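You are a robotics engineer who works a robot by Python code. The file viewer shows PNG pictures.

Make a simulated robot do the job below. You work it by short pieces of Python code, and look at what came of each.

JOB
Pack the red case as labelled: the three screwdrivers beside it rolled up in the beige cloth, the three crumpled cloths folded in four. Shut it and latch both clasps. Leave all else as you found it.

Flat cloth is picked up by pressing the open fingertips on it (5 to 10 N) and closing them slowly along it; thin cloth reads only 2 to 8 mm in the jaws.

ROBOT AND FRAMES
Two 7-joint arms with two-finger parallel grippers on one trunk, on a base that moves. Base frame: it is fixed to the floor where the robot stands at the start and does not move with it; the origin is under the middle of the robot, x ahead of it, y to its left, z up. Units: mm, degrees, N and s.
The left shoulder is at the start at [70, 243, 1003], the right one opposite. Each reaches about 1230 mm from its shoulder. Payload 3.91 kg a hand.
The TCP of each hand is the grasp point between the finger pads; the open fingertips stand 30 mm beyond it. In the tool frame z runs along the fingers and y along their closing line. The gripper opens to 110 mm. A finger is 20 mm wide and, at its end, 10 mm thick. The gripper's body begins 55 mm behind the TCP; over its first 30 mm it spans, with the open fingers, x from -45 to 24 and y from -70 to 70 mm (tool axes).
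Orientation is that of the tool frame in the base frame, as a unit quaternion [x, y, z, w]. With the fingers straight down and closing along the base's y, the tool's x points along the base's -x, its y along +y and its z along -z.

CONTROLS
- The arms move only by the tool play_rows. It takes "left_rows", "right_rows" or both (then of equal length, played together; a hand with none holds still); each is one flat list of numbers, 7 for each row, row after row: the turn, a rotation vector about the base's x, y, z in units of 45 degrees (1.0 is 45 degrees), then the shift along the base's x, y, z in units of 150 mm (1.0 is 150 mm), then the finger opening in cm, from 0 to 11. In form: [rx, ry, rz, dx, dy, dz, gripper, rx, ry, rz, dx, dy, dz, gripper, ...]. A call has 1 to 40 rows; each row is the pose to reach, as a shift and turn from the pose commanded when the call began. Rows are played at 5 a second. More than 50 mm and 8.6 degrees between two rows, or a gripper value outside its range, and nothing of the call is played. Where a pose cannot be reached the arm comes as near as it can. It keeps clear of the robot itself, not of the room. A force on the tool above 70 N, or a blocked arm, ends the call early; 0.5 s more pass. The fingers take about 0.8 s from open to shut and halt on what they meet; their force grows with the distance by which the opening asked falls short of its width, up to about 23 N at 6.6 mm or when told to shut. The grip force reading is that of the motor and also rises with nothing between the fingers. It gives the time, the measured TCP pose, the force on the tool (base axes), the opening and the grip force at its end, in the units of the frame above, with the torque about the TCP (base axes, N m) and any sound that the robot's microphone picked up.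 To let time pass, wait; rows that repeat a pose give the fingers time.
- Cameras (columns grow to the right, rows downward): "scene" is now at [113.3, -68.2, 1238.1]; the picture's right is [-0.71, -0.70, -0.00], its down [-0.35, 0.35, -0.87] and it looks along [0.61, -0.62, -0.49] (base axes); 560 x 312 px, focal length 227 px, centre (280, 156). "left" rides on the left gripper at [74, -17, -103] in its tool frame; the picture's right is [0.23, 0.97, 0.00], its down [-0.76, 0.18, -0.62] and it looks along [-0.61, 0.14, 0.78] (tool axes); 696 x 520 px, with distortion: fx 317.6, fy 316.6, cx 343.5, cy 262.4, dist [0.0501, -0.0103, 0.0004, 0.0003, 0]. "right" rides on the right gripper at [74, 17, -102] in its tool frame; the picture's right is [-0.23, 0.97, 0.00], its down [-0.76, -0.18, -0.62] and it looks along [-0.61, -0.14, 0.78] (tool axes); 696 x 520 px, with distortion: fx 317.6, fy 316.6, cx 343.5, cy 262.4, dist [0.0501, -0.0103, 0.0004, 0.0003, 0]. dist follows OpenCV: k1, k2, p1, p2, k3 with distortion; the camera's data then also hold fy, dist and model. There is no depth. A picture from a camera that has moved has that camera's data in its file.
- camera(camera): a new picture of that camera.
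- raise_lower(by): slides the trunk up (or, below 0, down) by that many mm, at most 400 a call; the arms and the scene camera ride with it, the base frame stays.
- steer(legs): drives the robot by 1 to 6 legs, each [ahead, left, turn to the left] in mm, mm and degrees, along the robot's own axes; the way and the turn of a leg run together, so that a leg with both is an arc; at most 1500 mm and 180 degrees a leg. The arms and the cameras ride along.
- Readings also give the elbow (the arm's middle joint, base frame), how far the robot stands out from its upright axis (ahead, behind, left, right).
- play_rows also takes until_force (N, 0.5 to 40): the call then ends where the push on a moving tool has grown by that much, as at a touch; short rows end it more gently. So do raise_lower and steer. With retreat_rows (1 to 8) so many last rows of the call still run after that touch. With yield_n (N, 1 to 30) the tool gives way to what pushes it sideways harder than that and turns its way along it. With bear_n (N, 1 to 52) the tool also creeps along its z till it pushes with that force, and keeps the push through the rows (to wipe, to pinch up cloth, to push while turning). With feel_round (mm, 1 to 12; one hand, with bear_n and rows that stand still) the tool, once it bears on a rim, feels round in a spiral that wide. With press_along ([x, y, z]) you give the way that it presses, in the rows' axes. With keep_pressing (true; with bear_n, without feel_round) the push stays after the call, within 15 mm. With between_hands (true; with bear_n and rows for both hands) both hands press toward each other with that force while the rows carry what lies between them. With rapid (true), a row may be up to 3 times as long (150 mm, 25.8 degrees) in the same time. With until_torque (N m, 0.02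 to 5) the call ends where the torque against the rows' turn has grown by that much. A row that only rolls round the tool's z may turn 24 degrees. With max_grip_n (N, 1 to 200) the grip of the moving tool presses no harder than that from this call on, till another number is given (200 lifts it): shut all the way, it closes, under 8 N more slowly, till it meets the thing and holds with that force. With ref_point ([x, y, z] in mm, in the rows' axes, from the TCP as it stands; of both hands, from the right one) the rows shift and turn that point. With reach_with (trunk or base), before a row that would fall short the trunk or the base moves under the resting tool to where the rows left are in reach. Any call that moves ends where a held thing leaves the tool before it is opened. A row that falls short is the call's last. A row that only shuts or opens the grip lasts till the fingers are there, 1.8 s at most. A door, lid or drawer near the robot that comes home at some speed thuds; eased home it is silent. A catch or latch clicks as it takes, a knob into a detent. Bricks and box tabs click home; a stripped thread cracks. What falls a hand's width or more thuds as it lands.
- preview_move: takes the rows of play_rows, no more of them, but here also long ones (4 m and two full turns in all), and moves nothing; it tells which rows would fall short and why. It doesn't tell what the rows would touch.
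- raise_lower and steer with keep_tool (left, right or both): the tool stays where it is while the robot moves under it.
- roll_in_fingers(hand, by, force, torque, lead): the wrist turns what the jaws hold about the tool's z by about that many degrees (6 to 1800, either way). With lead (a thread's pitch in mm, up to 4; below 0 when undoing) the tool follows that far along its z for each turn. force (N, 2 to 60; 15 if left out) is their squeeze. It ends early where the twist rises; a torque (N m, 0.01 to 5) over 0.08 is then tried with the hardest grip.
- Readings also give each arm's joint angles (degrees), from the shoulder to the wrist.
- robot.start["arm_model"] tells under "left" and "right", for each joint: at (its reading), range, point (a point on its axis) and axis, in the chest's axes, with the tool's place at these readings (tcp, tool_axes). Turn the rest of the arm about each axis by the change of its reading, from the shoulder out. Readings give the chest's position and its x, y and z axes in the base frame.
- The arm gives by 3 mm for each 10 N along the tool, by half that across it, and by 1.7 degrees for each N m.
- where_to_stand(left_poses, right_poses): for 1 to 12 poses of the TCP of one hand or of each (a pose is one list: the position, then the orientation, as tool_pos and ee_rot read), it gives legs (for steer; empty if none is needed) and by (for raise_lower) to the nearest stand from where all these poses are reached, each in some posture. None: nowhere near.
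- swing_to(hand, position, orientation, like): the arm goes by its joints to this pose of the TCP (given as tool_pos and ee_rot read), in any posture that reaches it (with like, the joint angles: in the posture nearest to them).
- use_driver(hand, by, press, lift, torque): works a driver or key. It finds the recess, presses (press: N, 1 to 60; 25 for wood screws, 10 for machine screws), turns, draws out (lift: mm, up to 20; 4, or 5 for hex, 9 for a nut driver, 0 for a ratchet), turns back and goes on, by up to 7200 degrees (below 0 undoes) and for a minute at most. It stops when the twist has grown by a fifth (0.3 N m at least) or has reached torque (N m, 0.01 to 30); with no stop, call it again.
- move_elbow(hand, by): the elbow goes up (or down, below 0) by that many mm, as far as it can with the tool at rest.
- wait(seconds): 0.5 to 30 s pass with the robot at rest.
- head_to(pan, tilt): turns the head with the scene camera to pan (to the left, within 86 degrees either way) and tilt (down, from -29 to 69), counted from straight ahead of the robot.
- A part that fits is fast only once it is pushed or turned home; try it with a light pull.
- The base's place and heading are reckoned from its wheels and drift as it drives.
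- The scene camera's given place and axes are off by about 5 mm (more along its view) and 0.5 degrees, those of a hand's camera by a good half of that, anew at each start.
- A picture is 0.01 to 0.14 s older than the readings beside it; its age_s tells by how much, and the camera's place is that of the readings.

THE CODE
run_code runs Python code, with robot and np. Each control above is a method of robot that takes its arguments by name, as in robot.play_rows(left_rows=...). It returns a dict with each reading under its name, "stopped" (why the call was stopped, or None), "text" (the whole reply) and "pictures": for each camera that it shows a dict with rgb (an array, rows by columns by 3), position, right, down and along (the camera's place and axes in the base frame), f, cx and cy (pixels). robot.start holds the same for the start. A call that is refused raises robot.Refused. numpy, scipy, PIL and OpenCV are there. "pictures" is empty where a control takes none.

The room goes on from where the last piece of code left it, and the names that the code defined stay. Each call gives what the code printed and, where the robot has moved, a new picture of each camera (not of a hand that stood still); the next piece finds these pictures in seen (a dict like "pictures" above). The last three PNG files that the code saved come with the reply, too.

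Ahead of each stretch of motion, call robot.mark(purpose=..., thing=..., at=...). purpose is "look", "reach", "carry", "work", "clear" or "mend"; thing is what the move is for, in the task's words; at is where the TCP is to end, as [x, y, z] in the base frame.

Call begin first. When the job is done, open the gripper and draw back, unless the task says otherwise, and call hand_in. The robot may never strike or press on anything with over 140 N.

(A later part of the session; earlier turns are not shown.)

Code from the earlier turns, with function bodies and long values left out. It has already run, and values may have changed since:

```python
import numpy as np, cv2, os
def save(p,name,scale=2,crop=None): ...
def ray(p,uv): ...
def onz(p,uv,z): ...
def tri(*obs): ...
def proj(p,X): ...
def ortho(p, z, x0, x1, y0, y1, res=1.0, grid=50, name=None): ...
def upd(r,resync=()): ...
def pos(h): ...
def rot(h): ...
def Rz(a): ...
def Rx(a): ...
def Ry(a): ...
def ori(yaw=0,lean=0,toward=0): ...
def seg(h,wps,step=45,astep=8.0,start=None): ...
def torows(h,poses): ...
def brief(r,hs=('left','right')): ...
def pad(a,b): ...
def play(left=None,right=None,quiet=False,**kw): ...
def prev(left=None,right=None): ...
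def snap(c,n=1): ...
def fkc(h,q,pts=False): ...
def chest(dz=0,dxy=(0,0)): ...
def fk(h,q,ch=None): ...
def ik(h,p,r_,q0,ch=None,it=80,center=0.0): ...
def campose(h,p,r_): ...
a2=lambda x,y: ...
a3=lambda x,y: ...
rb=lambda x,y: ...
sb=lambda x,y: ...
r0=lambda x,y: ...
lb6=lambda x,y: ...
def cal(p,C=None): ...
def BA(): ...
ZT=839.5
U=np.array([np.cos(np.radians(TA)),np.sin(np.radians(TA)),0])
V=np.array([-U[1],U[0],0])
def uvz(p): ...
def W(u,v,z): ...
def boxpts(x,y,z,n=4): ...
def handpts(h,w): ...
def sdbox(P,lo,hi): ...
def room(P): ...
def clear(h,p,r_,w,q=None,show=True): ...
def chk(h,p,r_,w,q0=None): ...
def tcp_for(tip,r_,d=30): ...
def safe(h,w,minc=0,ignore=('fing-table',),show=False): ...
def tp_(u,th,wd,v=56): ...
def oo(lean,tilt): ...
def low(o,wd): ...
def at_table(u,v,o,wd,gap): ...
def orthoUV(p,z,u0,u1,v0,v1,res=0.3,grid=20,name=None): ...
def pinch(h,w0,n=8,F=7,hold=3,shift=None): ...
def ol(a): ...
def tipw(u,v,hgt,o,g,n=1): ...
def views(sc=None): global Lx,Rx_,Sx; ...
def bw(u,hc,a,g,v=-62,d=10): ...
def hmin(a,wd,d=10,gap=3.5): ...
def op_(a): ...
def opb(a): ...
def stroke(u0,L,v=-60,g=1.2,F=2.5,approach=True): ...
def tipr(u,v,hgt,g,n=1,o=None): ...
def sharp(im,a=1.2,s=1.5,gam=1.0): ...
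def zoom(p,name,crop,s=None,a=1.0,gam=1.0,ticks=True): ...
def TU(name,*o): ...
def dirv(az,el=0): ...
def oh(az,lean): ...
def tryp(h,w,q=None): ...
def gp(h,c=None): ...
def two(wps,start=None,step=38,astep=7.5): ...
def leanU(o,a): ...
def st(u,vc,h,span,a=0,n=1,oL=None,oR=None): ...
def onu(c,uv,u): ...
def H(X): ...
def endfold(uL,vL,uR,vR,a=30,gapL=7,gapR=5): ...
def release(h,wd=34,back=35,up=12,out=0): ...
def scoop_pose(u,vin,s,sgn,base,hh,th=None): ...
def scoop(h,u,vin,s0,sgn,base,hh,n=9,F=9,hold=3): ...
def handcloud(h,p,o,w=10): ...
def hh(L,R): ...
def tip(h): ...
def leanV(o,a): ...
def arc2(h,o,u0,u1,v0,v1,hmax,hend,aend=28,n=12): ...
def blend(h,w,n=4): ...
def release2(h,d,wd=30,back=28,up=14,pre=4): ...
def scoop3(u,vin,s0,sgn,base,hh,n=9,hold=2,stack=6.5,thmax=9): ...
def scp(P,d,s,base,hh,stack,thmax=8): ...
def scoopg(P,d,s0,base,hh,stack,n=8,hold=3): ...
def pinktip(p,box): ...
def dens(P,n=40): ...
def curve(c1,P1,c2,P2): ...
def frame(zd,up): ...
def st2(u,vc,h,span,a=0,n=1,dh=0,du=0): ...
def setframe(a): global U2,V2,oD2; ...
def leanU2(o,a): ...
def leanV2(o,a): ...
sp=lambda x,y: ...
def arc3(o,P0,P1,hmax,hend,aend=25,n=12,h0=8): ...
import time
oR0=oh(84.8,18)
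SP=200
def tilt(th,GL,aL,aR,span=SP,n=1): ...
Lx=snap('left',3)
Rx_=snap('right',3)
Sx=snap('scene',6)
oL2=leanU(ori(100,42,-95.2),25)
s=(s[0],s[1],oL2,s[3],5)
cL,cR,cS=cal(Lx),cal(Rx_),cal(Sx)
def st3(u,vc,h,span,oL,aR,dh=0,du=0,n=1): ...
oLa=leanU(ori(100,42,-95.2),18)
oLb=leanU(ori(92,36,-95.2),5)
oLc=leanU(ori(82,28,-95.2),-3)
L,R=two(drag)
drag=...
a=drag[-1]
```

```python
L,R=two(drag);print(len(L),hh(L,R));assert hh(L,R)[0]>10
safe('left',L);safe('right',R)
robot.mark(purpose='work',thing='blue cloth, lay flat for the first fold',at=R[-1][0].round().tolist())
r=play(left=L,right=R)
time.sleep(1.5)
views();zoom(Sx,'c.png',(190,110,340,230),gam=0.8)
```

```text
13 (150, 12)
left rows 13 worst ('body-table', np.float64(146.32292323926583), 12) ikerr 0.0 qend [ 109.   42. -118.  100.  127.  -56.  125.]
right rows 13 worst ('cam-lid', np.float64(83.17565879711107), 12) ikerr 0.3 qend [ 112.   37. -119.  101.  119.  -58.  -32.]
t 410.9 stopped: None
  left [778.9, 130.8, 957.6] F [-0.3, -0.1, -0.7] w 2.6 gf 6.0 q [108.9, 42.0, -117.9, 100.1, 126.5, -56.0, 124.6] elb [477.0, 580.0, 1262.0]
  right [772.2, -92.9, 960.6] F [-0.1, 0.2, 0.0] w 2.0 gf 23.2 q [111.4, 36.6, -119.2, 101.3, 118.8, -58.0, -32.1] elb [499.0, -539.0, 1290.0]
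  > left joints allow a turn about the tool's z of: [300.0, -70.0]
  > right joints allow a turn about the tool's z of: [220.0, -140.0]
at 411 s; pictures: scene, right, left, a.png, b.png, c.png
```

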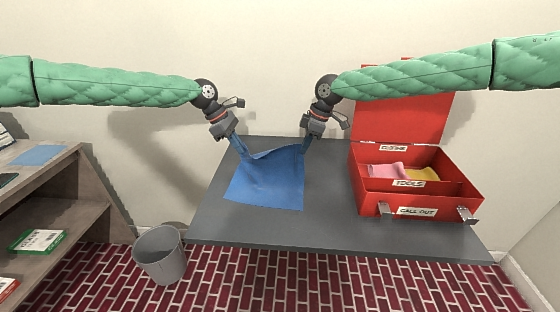

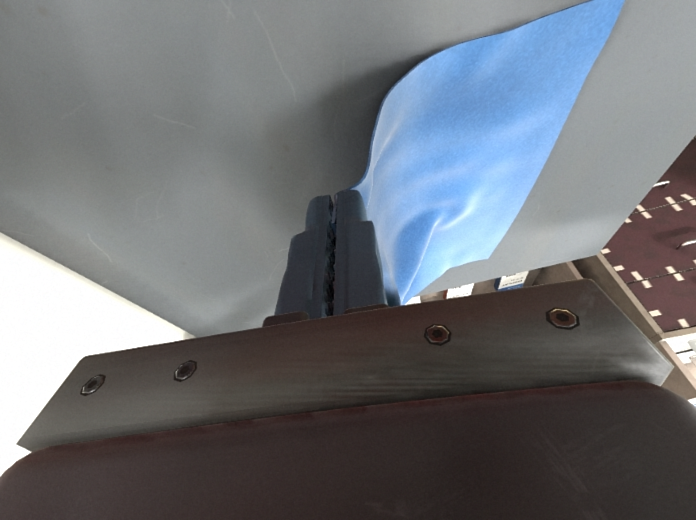

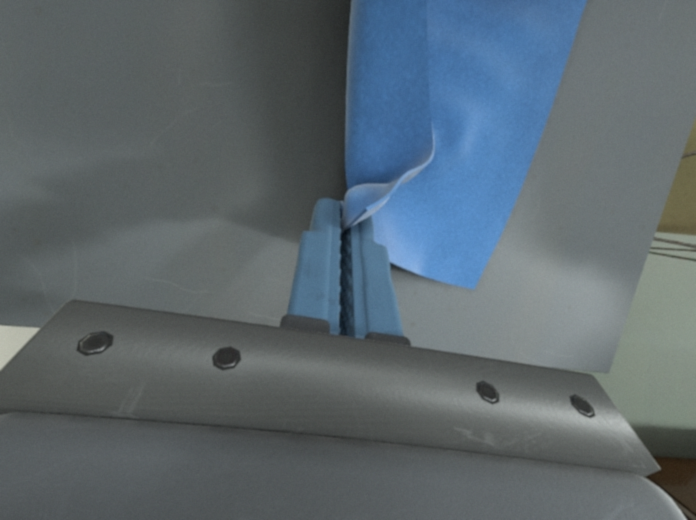

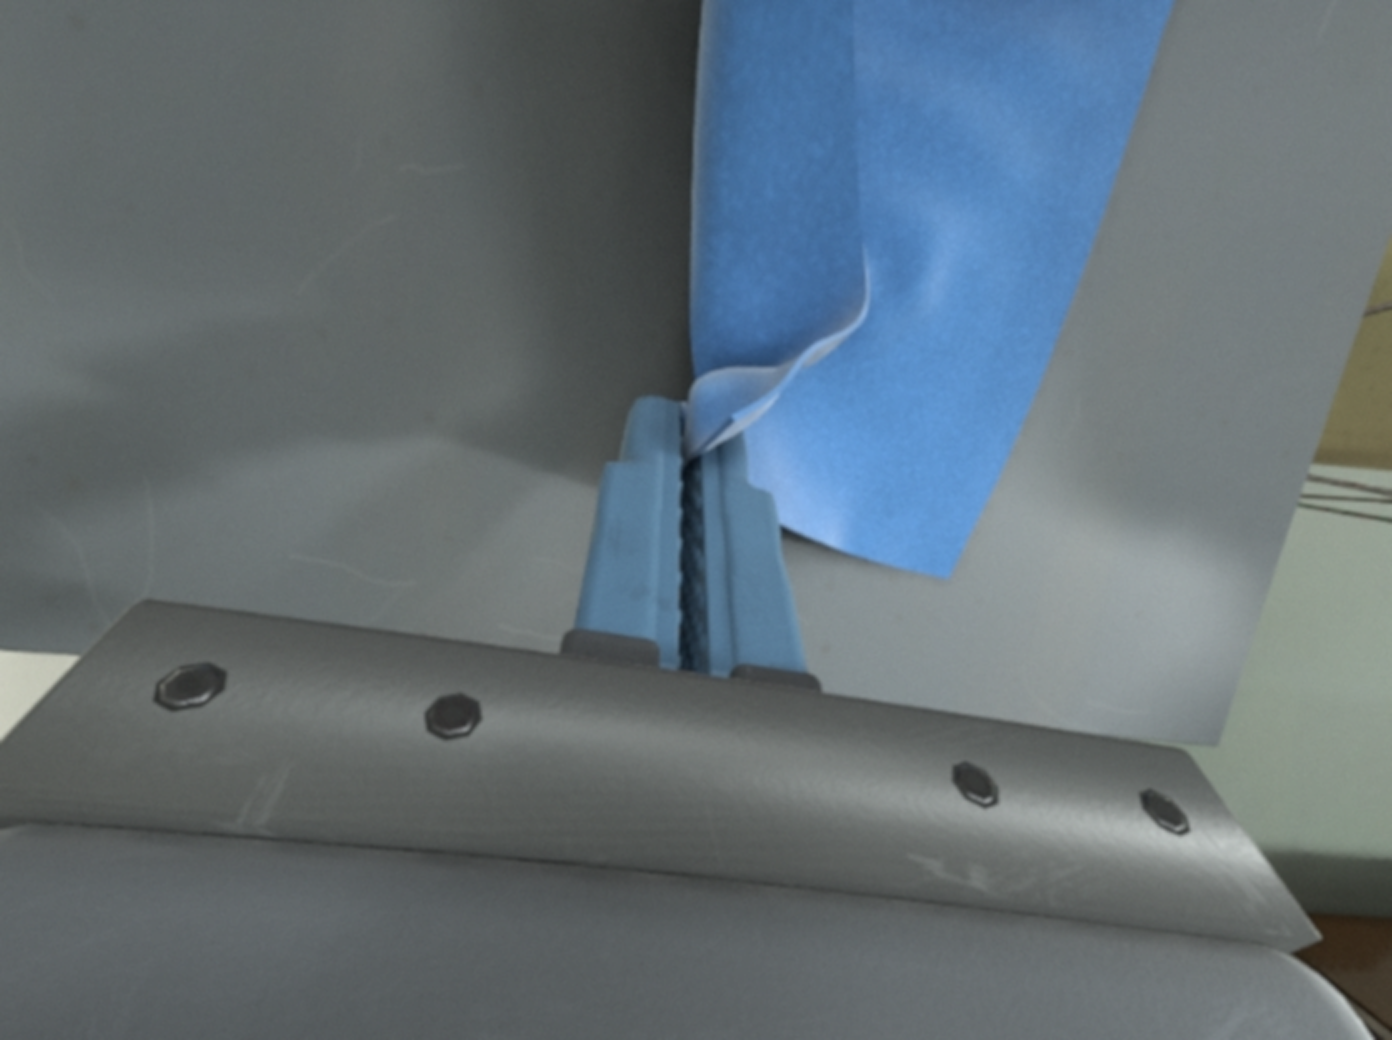

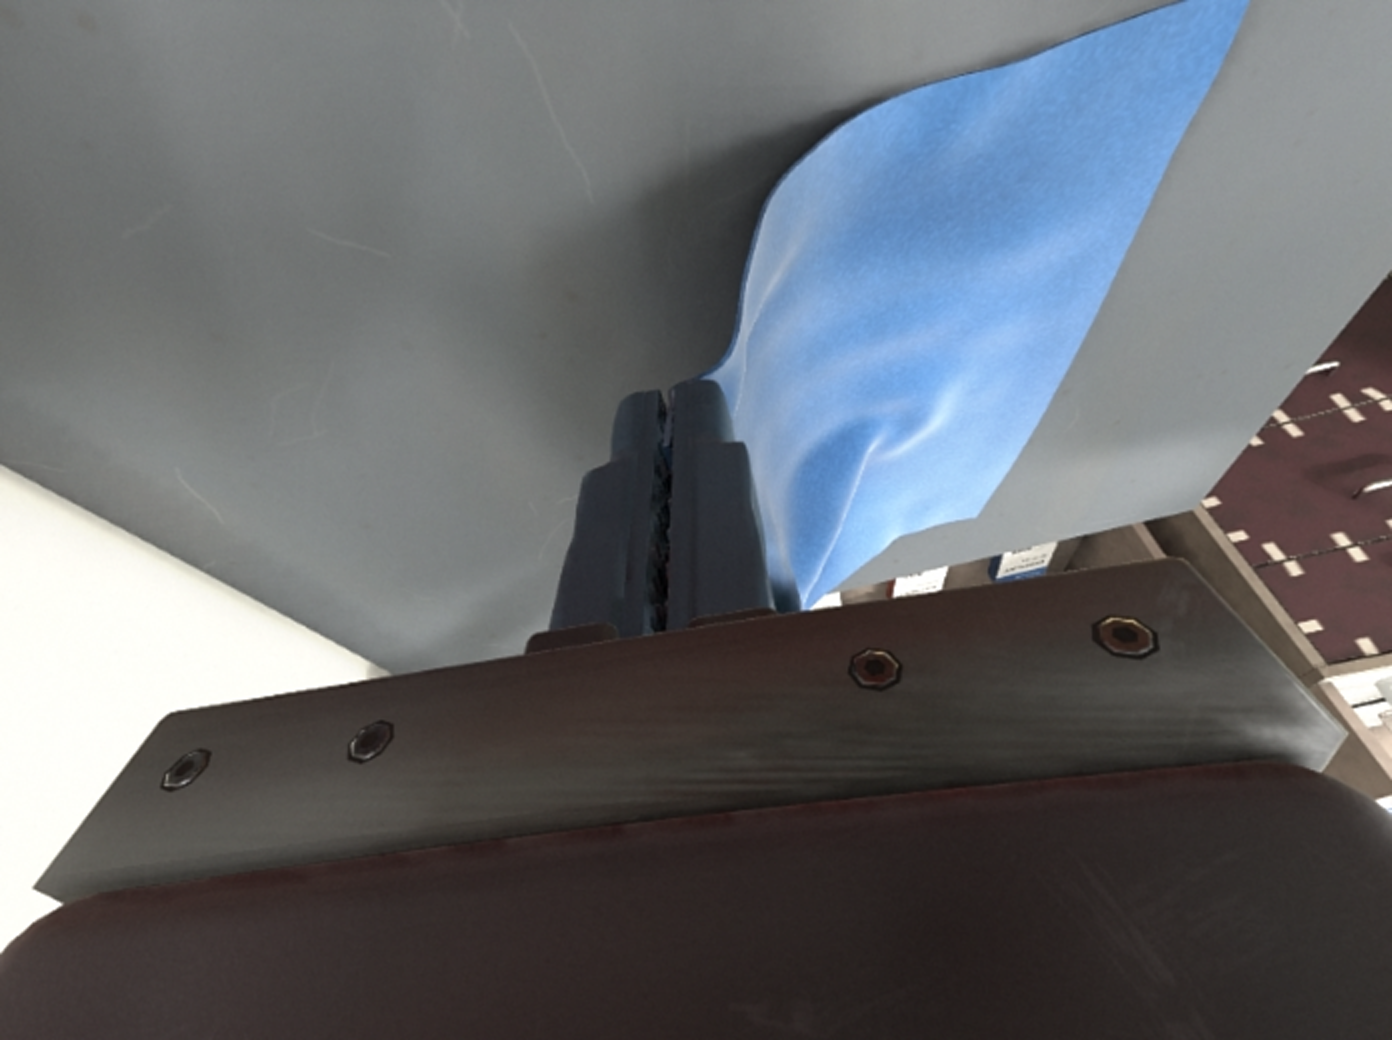

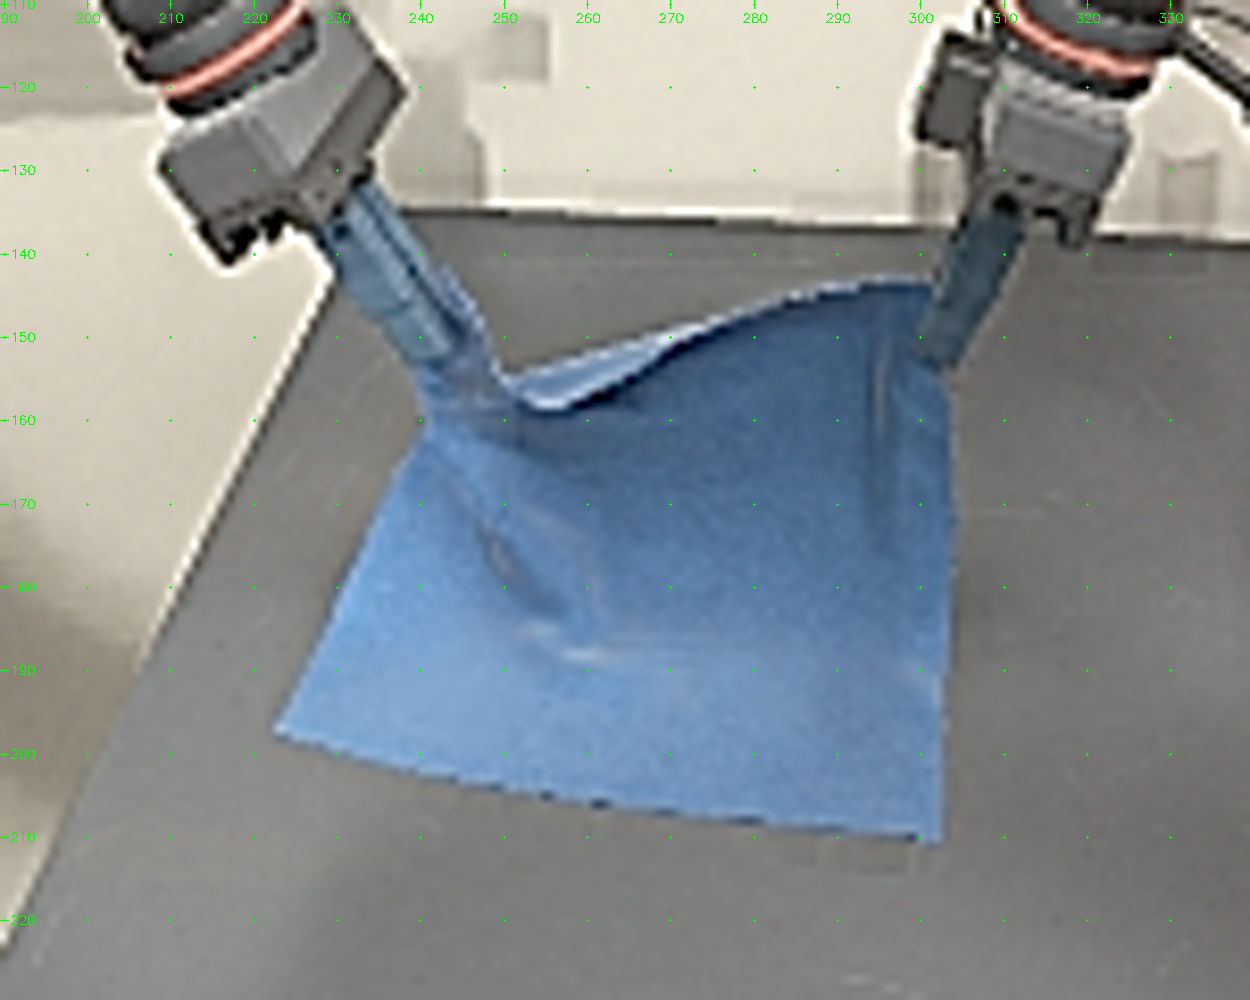

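```python
cL,cR,cS=cal(Lx),cal(Rx_),cal(Sx)
print('C',H(onz(cL,(474.5,289),ZT+1.5)),H(onz(cR,(488.5,259),ZT+1.5)),H(onz(cS,(222.3,197.3),ZT+1.5)))
print('D',H(onz(cS,(302.5,210.7),ZT+1.5)))
print('hem',[H(onz(cR,px,ZT+1.5))[:2].tolist() for px in[(624,0),(585,78),(535,185),(505,236)]])
print('hemL',[H(onz(cL,px,ZT+1.5))[:2].tolist() for px in[(586,0),(560,95),(515,210)]])
print('e3',[H(onz(cR,px,ZT+1.5))[:2].tolist() for px in[(592,0),(540,20),(500,33),(470,41)]])
print('e2',[H(onz(cL,px,ZT+1.5))[:2].tolist() for px in[(450,285),(425,277),(392,264)]])
print(tip('left'),tip('right'))
zoom(Lx,'a.png',(320,130,450,260))
```

```text
C [632.8 232.8   1.5] [635.5 231.7   1.5] [634.6 231.2   1.5]
D [600.2 -22.    1.5]
hem [[601.2, -15.4], [605.3, 25.2], [611.5, 118.7], [624.0, 190.3]]
hemL [[601.9, 16.0], [602.1, 77.8], [614.3, 164.9]]
e3 [[619.8, -21.0], [646.3, -19.9], [667.9, -20.3], [684.7, -21.5]]
e2 [[654.7, 231.9], [677.2, 227.7], [706.3, 220.5]]
[760.9 186.6  94.2] [774.2 -12.4  94.5]
at 411 s; pictures: a.png
```

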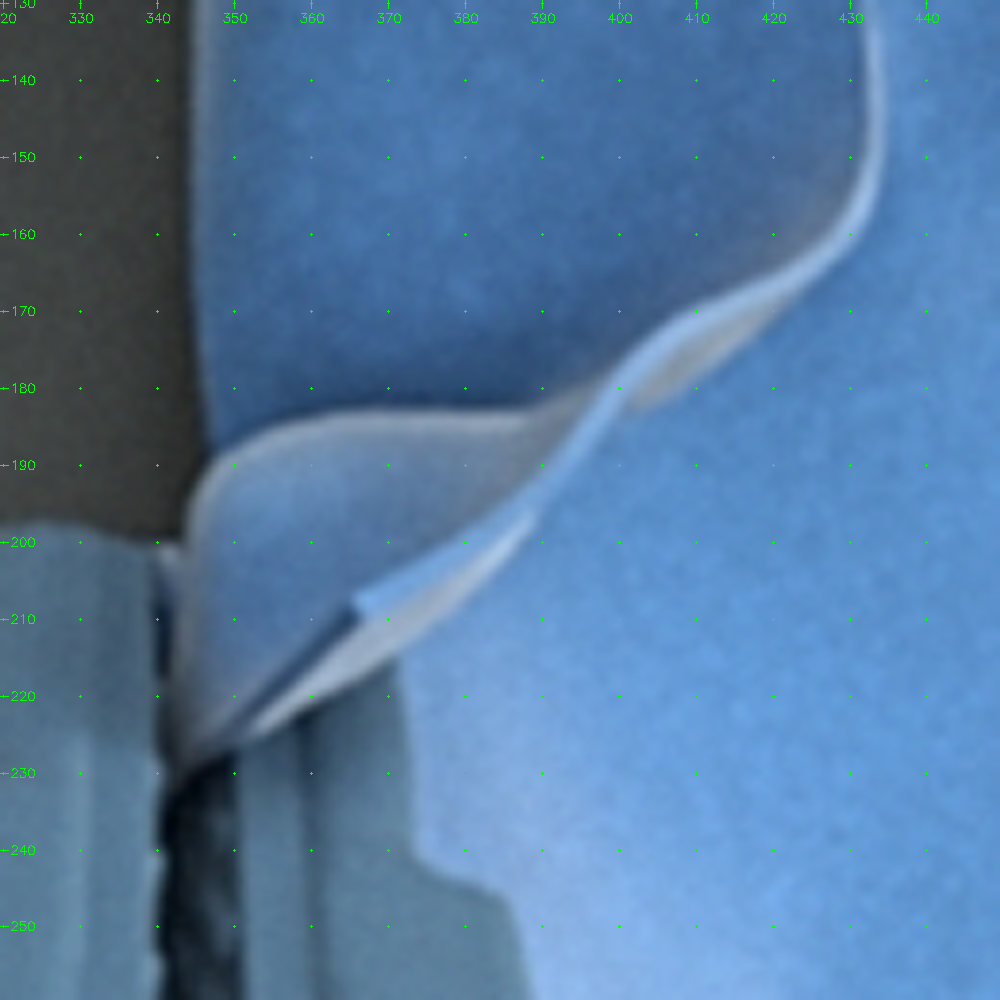

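```python
oL0=ori(84,34,-95.2)
def wp2(L_,R_,a,n=1,aR=None): return (W(L_[0],L_[1],ZT+L_[2]),W(R_[0],R_[1],ZT+R_[2]),leanU(oL0,a),leanU(oR0,a if aR is None else aR),n)
fold=[wp2((748,190,88),(738,-15,102),6,2),wp2((716,192,72),(686,-14,83),18,2),wp2((686,193,45),(648,-13,50),27,2)]
e=endfold(666,193,627,-10)
print([round(np.linalg.norm(a[0]-a[1])) for a in fold+[e]],H(e[0]),H(e[1]))
L,R=two(fold+[e]);print(hh(L,R));safe('left',L);safe('right',R)
L,R=two(fold);assert hh(L,R)[0]>10
robot.mark(purpose='work',thing='blue cloth, first fold',at=(e[1]-e[3].apply([0,0,20])).round().tolist())
r=play(left=L,right=R)
time.sleep(1)
views();zoom(Sx,'c.png',(190,130,340,230),gam=0.8)
```

```text
[206, 208, 210, 212] [665.2 194.1  18.8] [622.2 -13.1  21.4]
(159, 0)
left rows 8 worst ('body-table', np.float64(28.01481328826401), 7) ikerr 0.2 qend [ 110.   54. -130.  125.   68.  -22.  157.]
right rows 8 worst ('cam-case', np.float64(32.94200634755278), 7) ikerr 0.2 qend [ 114.   38. -131.  135.   43.  -50.   27.]
t 413.2 stopped: None
  left [693.1, 147.3, 903.1] F [-0.7, -0.4, -0.4] w 2.6 gf 6.4 q [107.4, 54.4, -123.3, 121.9, 83.1, -26.2, 144.5] elb [400.0, 664.0, 1224.0]
  right [635.5, -76.6, 905.0] F [0.1, 0.5, 0.2] w 2.0 gf 23.3 q [113.0, 40.3, -126.2, 131.2, 55.1, -48.9, 16.4] elb [476.0, -570.0, 1290.0]
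  > left joints allow a turn about the tool's z of: [320.0, -30.0]
  > right joints allow a turn about the tool's z of: [220.0, -210.0]
at 413 s; pictures: scene, right, left, a.png, b.png, c.png
```

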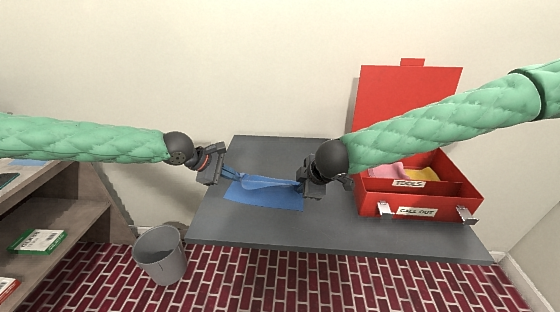

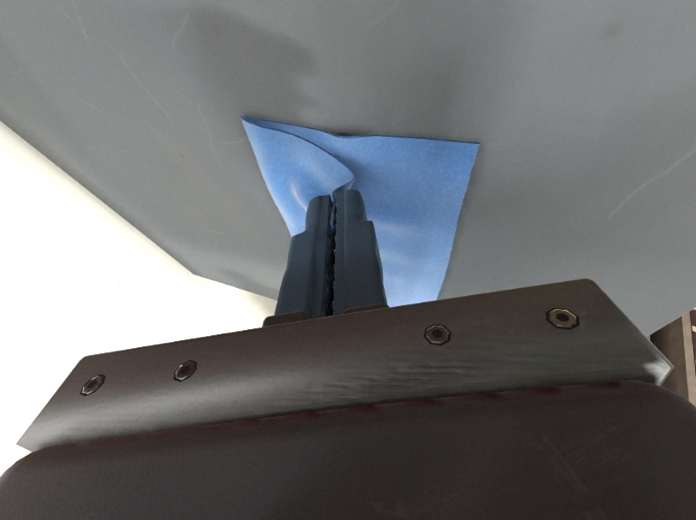

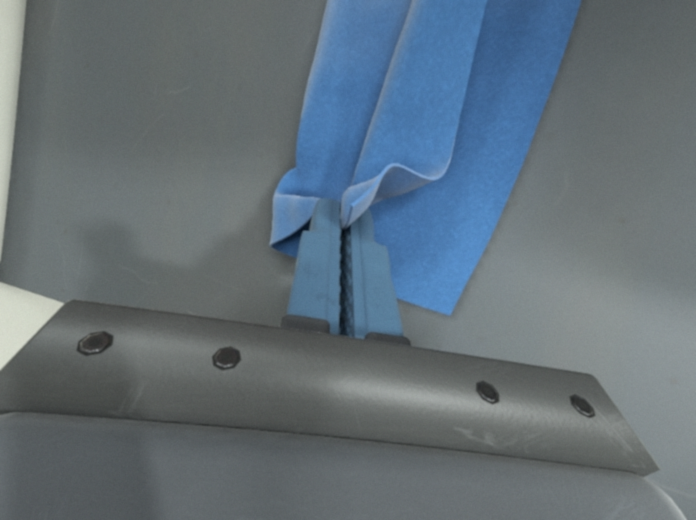

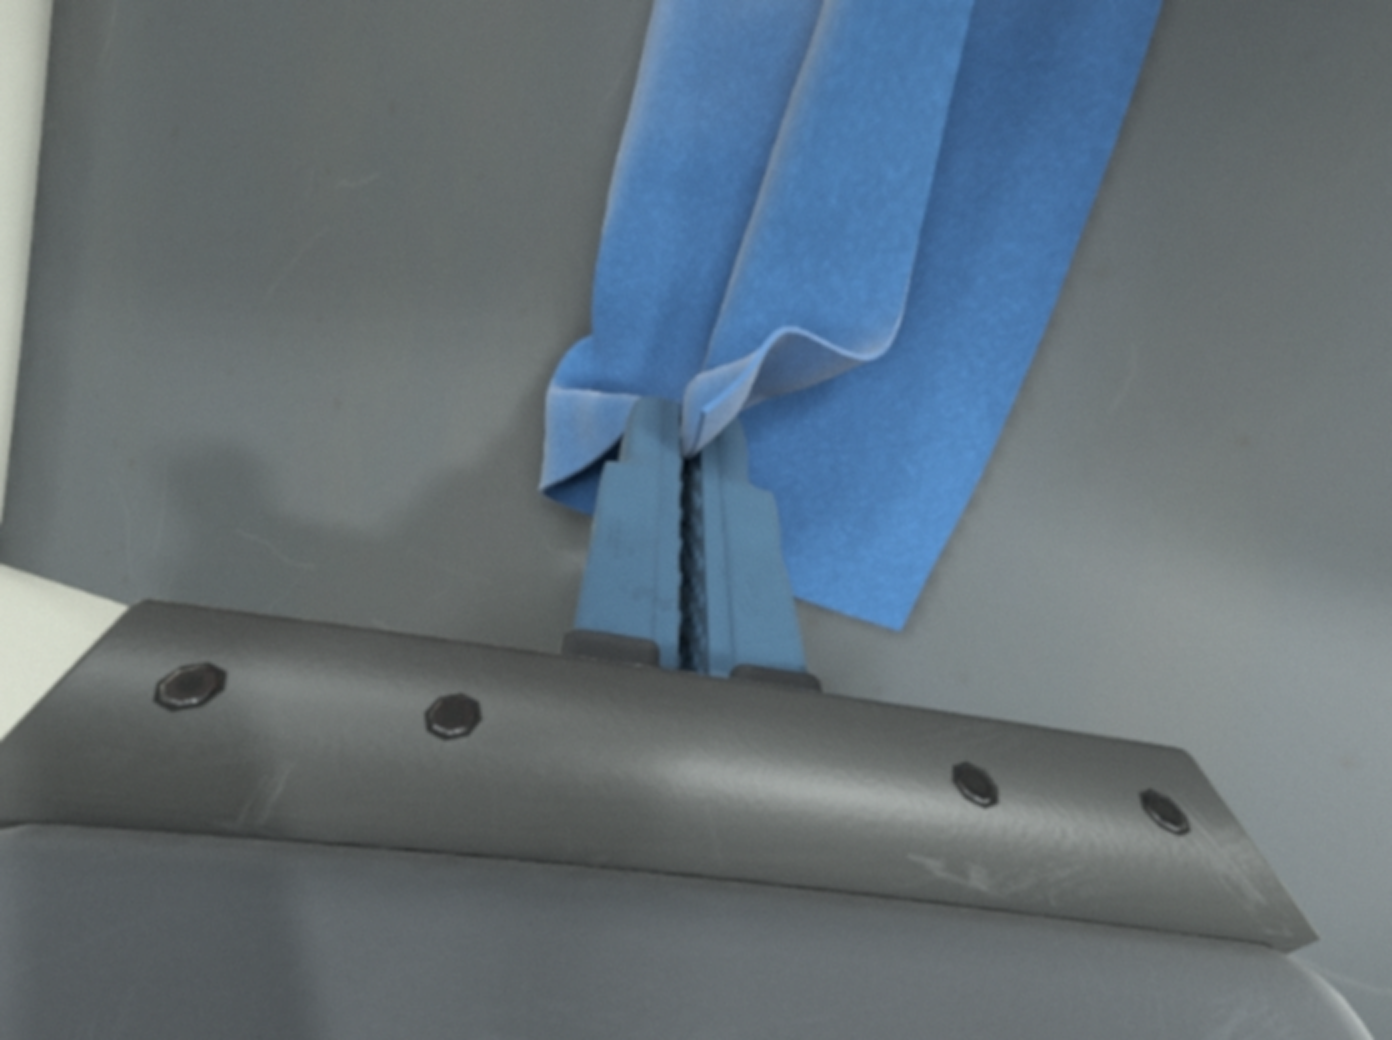

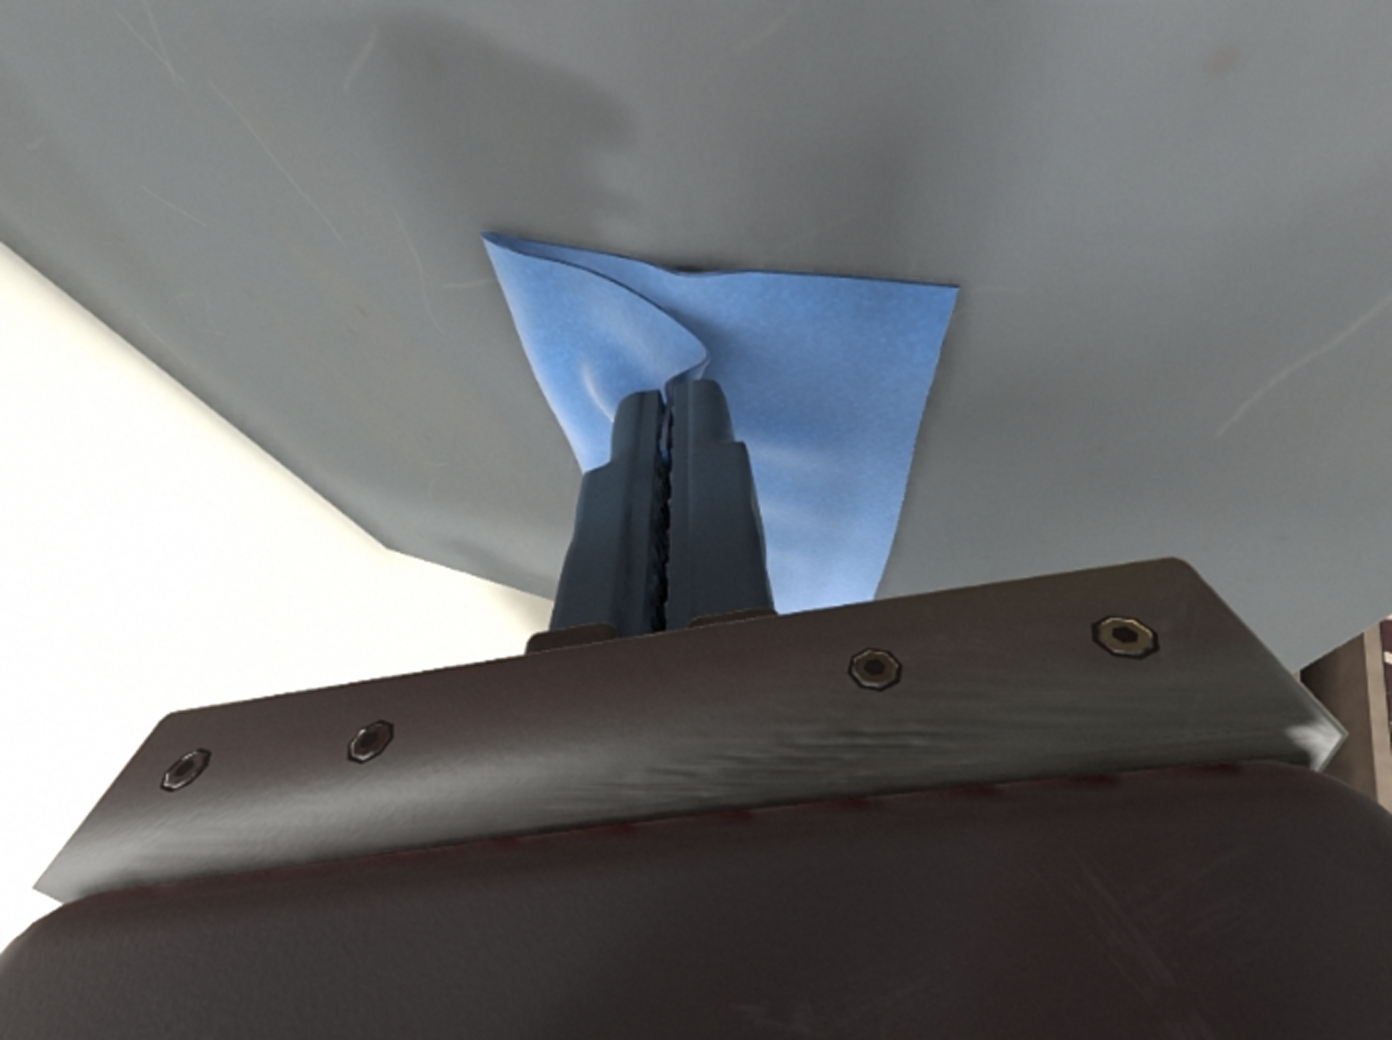

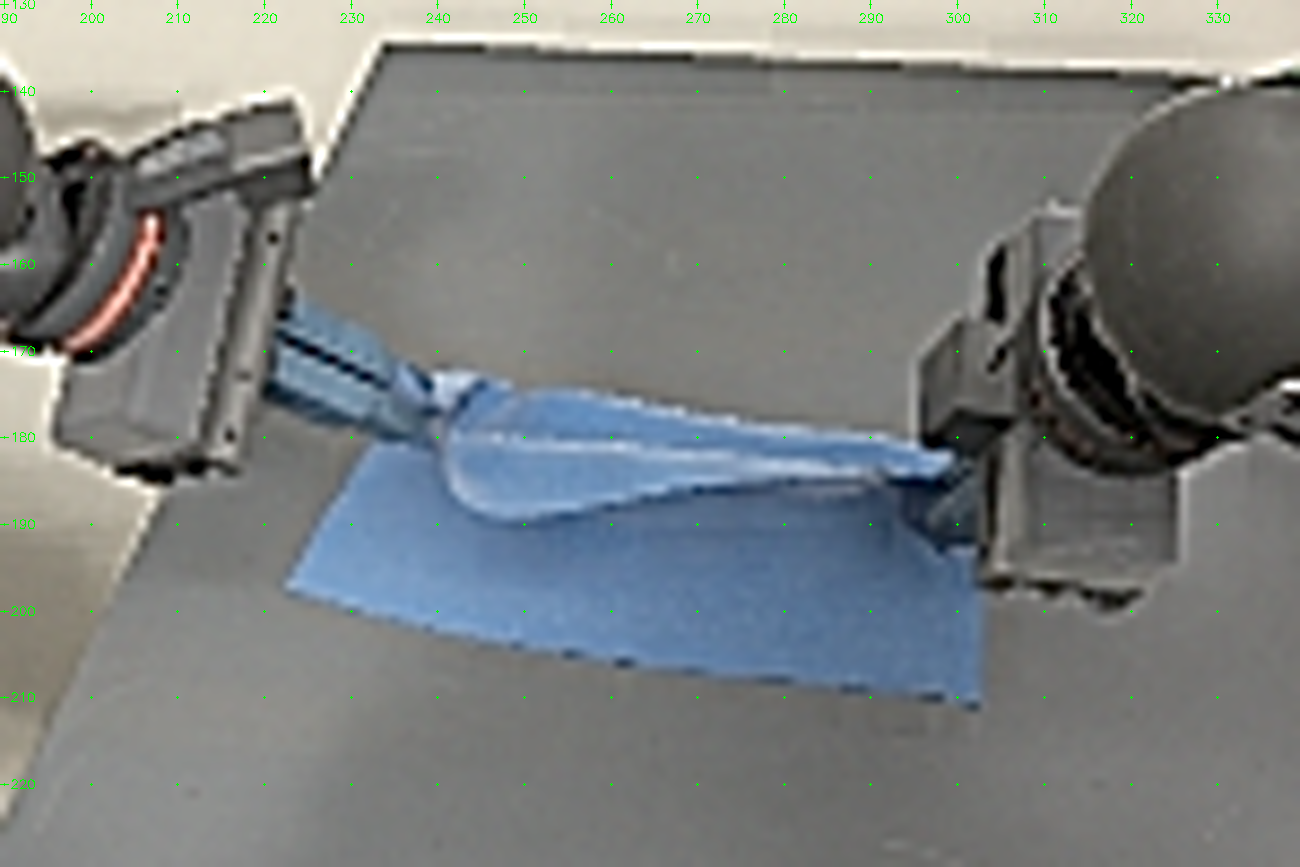

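```python
cL,cR,cS=cal(Lx),cal(Rx_),cal(Sx)
print('foldR',H(onz(cR,(242,117),ZT+4)),'D',H(onz(cR,(479,144),ZT+1.5)))
print('foldL',[H(onz(cL,px,ZT+5))[:2].tolist() for px in[(271,245),(274,195),(295,168),(300,110),(327,0)]],'C',H(onz(cL,(451.5,315),ZT+1.5)))
TU('band',(cL,(447,172)),(cS,(245,188)))
TU('A',(cL,(351,206)),(cS,(235,171.5)))
zoom(Lx,'a.png',(255,140,465,330))
```

```text
foldR [725.4 -28.8   4. ] D [602.5 -19.    1.5]
foldL [[748.7, 213.7], [752.2, 181.9], [740.2, 163.7], [743.0, 128.6], [736.1, 65.9]] C [634.1 232.7   1.5]
band uvh [649.6 162.4  31. ] [3.2, 3.2]
A uvh [673.3 191.7  78.3] [0.0, 0.0]
at 413 s; pictures: a.png
```

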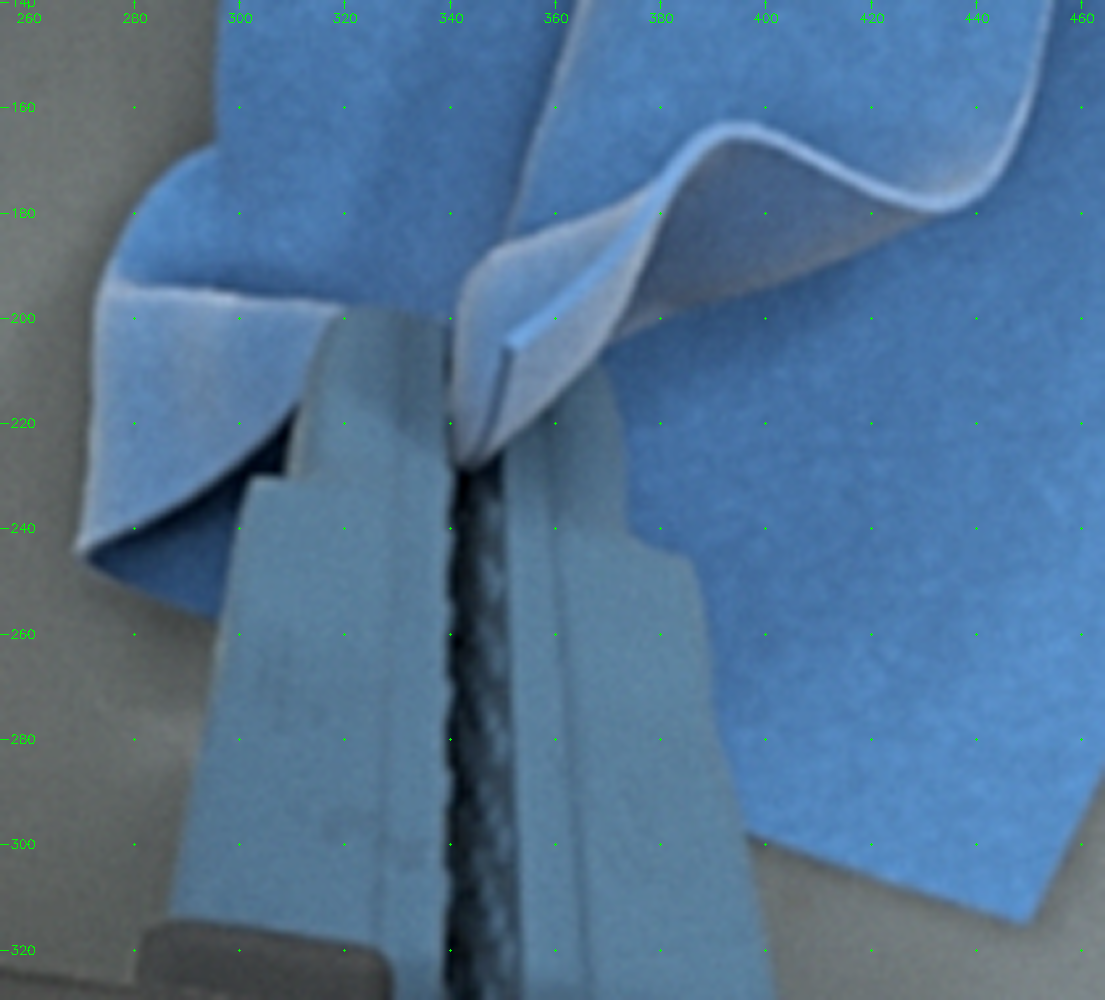

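```python
e=endfold(657,194,626,-10,a=30,gapL=5,gapR=5)
L,R=two([e]);assert hh(L,R)[0]>10
safe('left',L);safe('right',R)
r=play(left=L,right=R)
dL=(-U*0.5+V*0.87);dR=(-U*0.9-V*0.43)
L=seg('left',release2('left',dL,wd=26));R=seg('right',release2('right',dR,wd=26))
safe('left',L);safe('right',R);assert hh(L,R)[0]>10
print([H(a[0]+a[1].apply([0,0,30])) for a in L]);print([H(a[0]+a[1].apply([0,0,30])) for a in R])
views();zoom(Sx,'c.png',(190,130,340,230),gam=0.8)
```

```text
left rows 2 worst ('body-table', np.float64(26.01481328826401), 1) ikerr 0.0 qend [ 105.   57. -124.  126.   68.  -25.  155.]
right rows 2 worst ('cam-case', np.float64(33.4486192624212), 1) ikerr 0.0 qend [ 109.   41. -126.  135.   44.  -53.   23.]
t 414.8 stopped: None
  left [662.4, 151.6, 874.3] F [0.0, -0.2, 1.2] w 2.6 gf 5.8 q [100.7, 57.8, -119.6, 125.7, 68.3, -27.1, 152.5] elb [383.0, 683.0, 1184.0]
  right [607.2, -74.6, 876.1] F [0.3, 0.1, 0.9] w 2.0 gf 22.9 q [108.5, 40.6, -126.2, 134.7, 43.7, -53.2, 23.2] elb [485.0, -571.0, 1259.0]
  > left joints allow a turn about the tool's z of: [360.0, -20.0]
  > right joints allow a turn about the tool's z of: [240.0, -220.0]
left rows 5 worst ('body-table', np.float64(28.041664490339485), 0) ikerr 0.1 qend [ 105.   61. -121.  127.   75.  -28.  146.]
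right rows 5 worst ('cam-case', np.float64(29.942997068951826), 3) ikerr 0.1 qend [ 111.   43. -126.  138.   46.  -54.   22.]
[array([659.8, 195.1,  17.4]), array([662.6, 196.2,  19.4]), array([665.3, 197.3,  21.4]), array([658.3, 209.5,  28.4]), array([651.3, 221.7,  35.4])]
[array([628.3, -10.6,  15.2]), array([630.5, -11.1,  17.2]), array([632.8, -11.7,  19.2]), array([620.2, -17.7,  26.2]), array([607.6, -23.8,  33.2])]
at 415 s; pictures: scene, right, left, a.png, b.png, c.png
```

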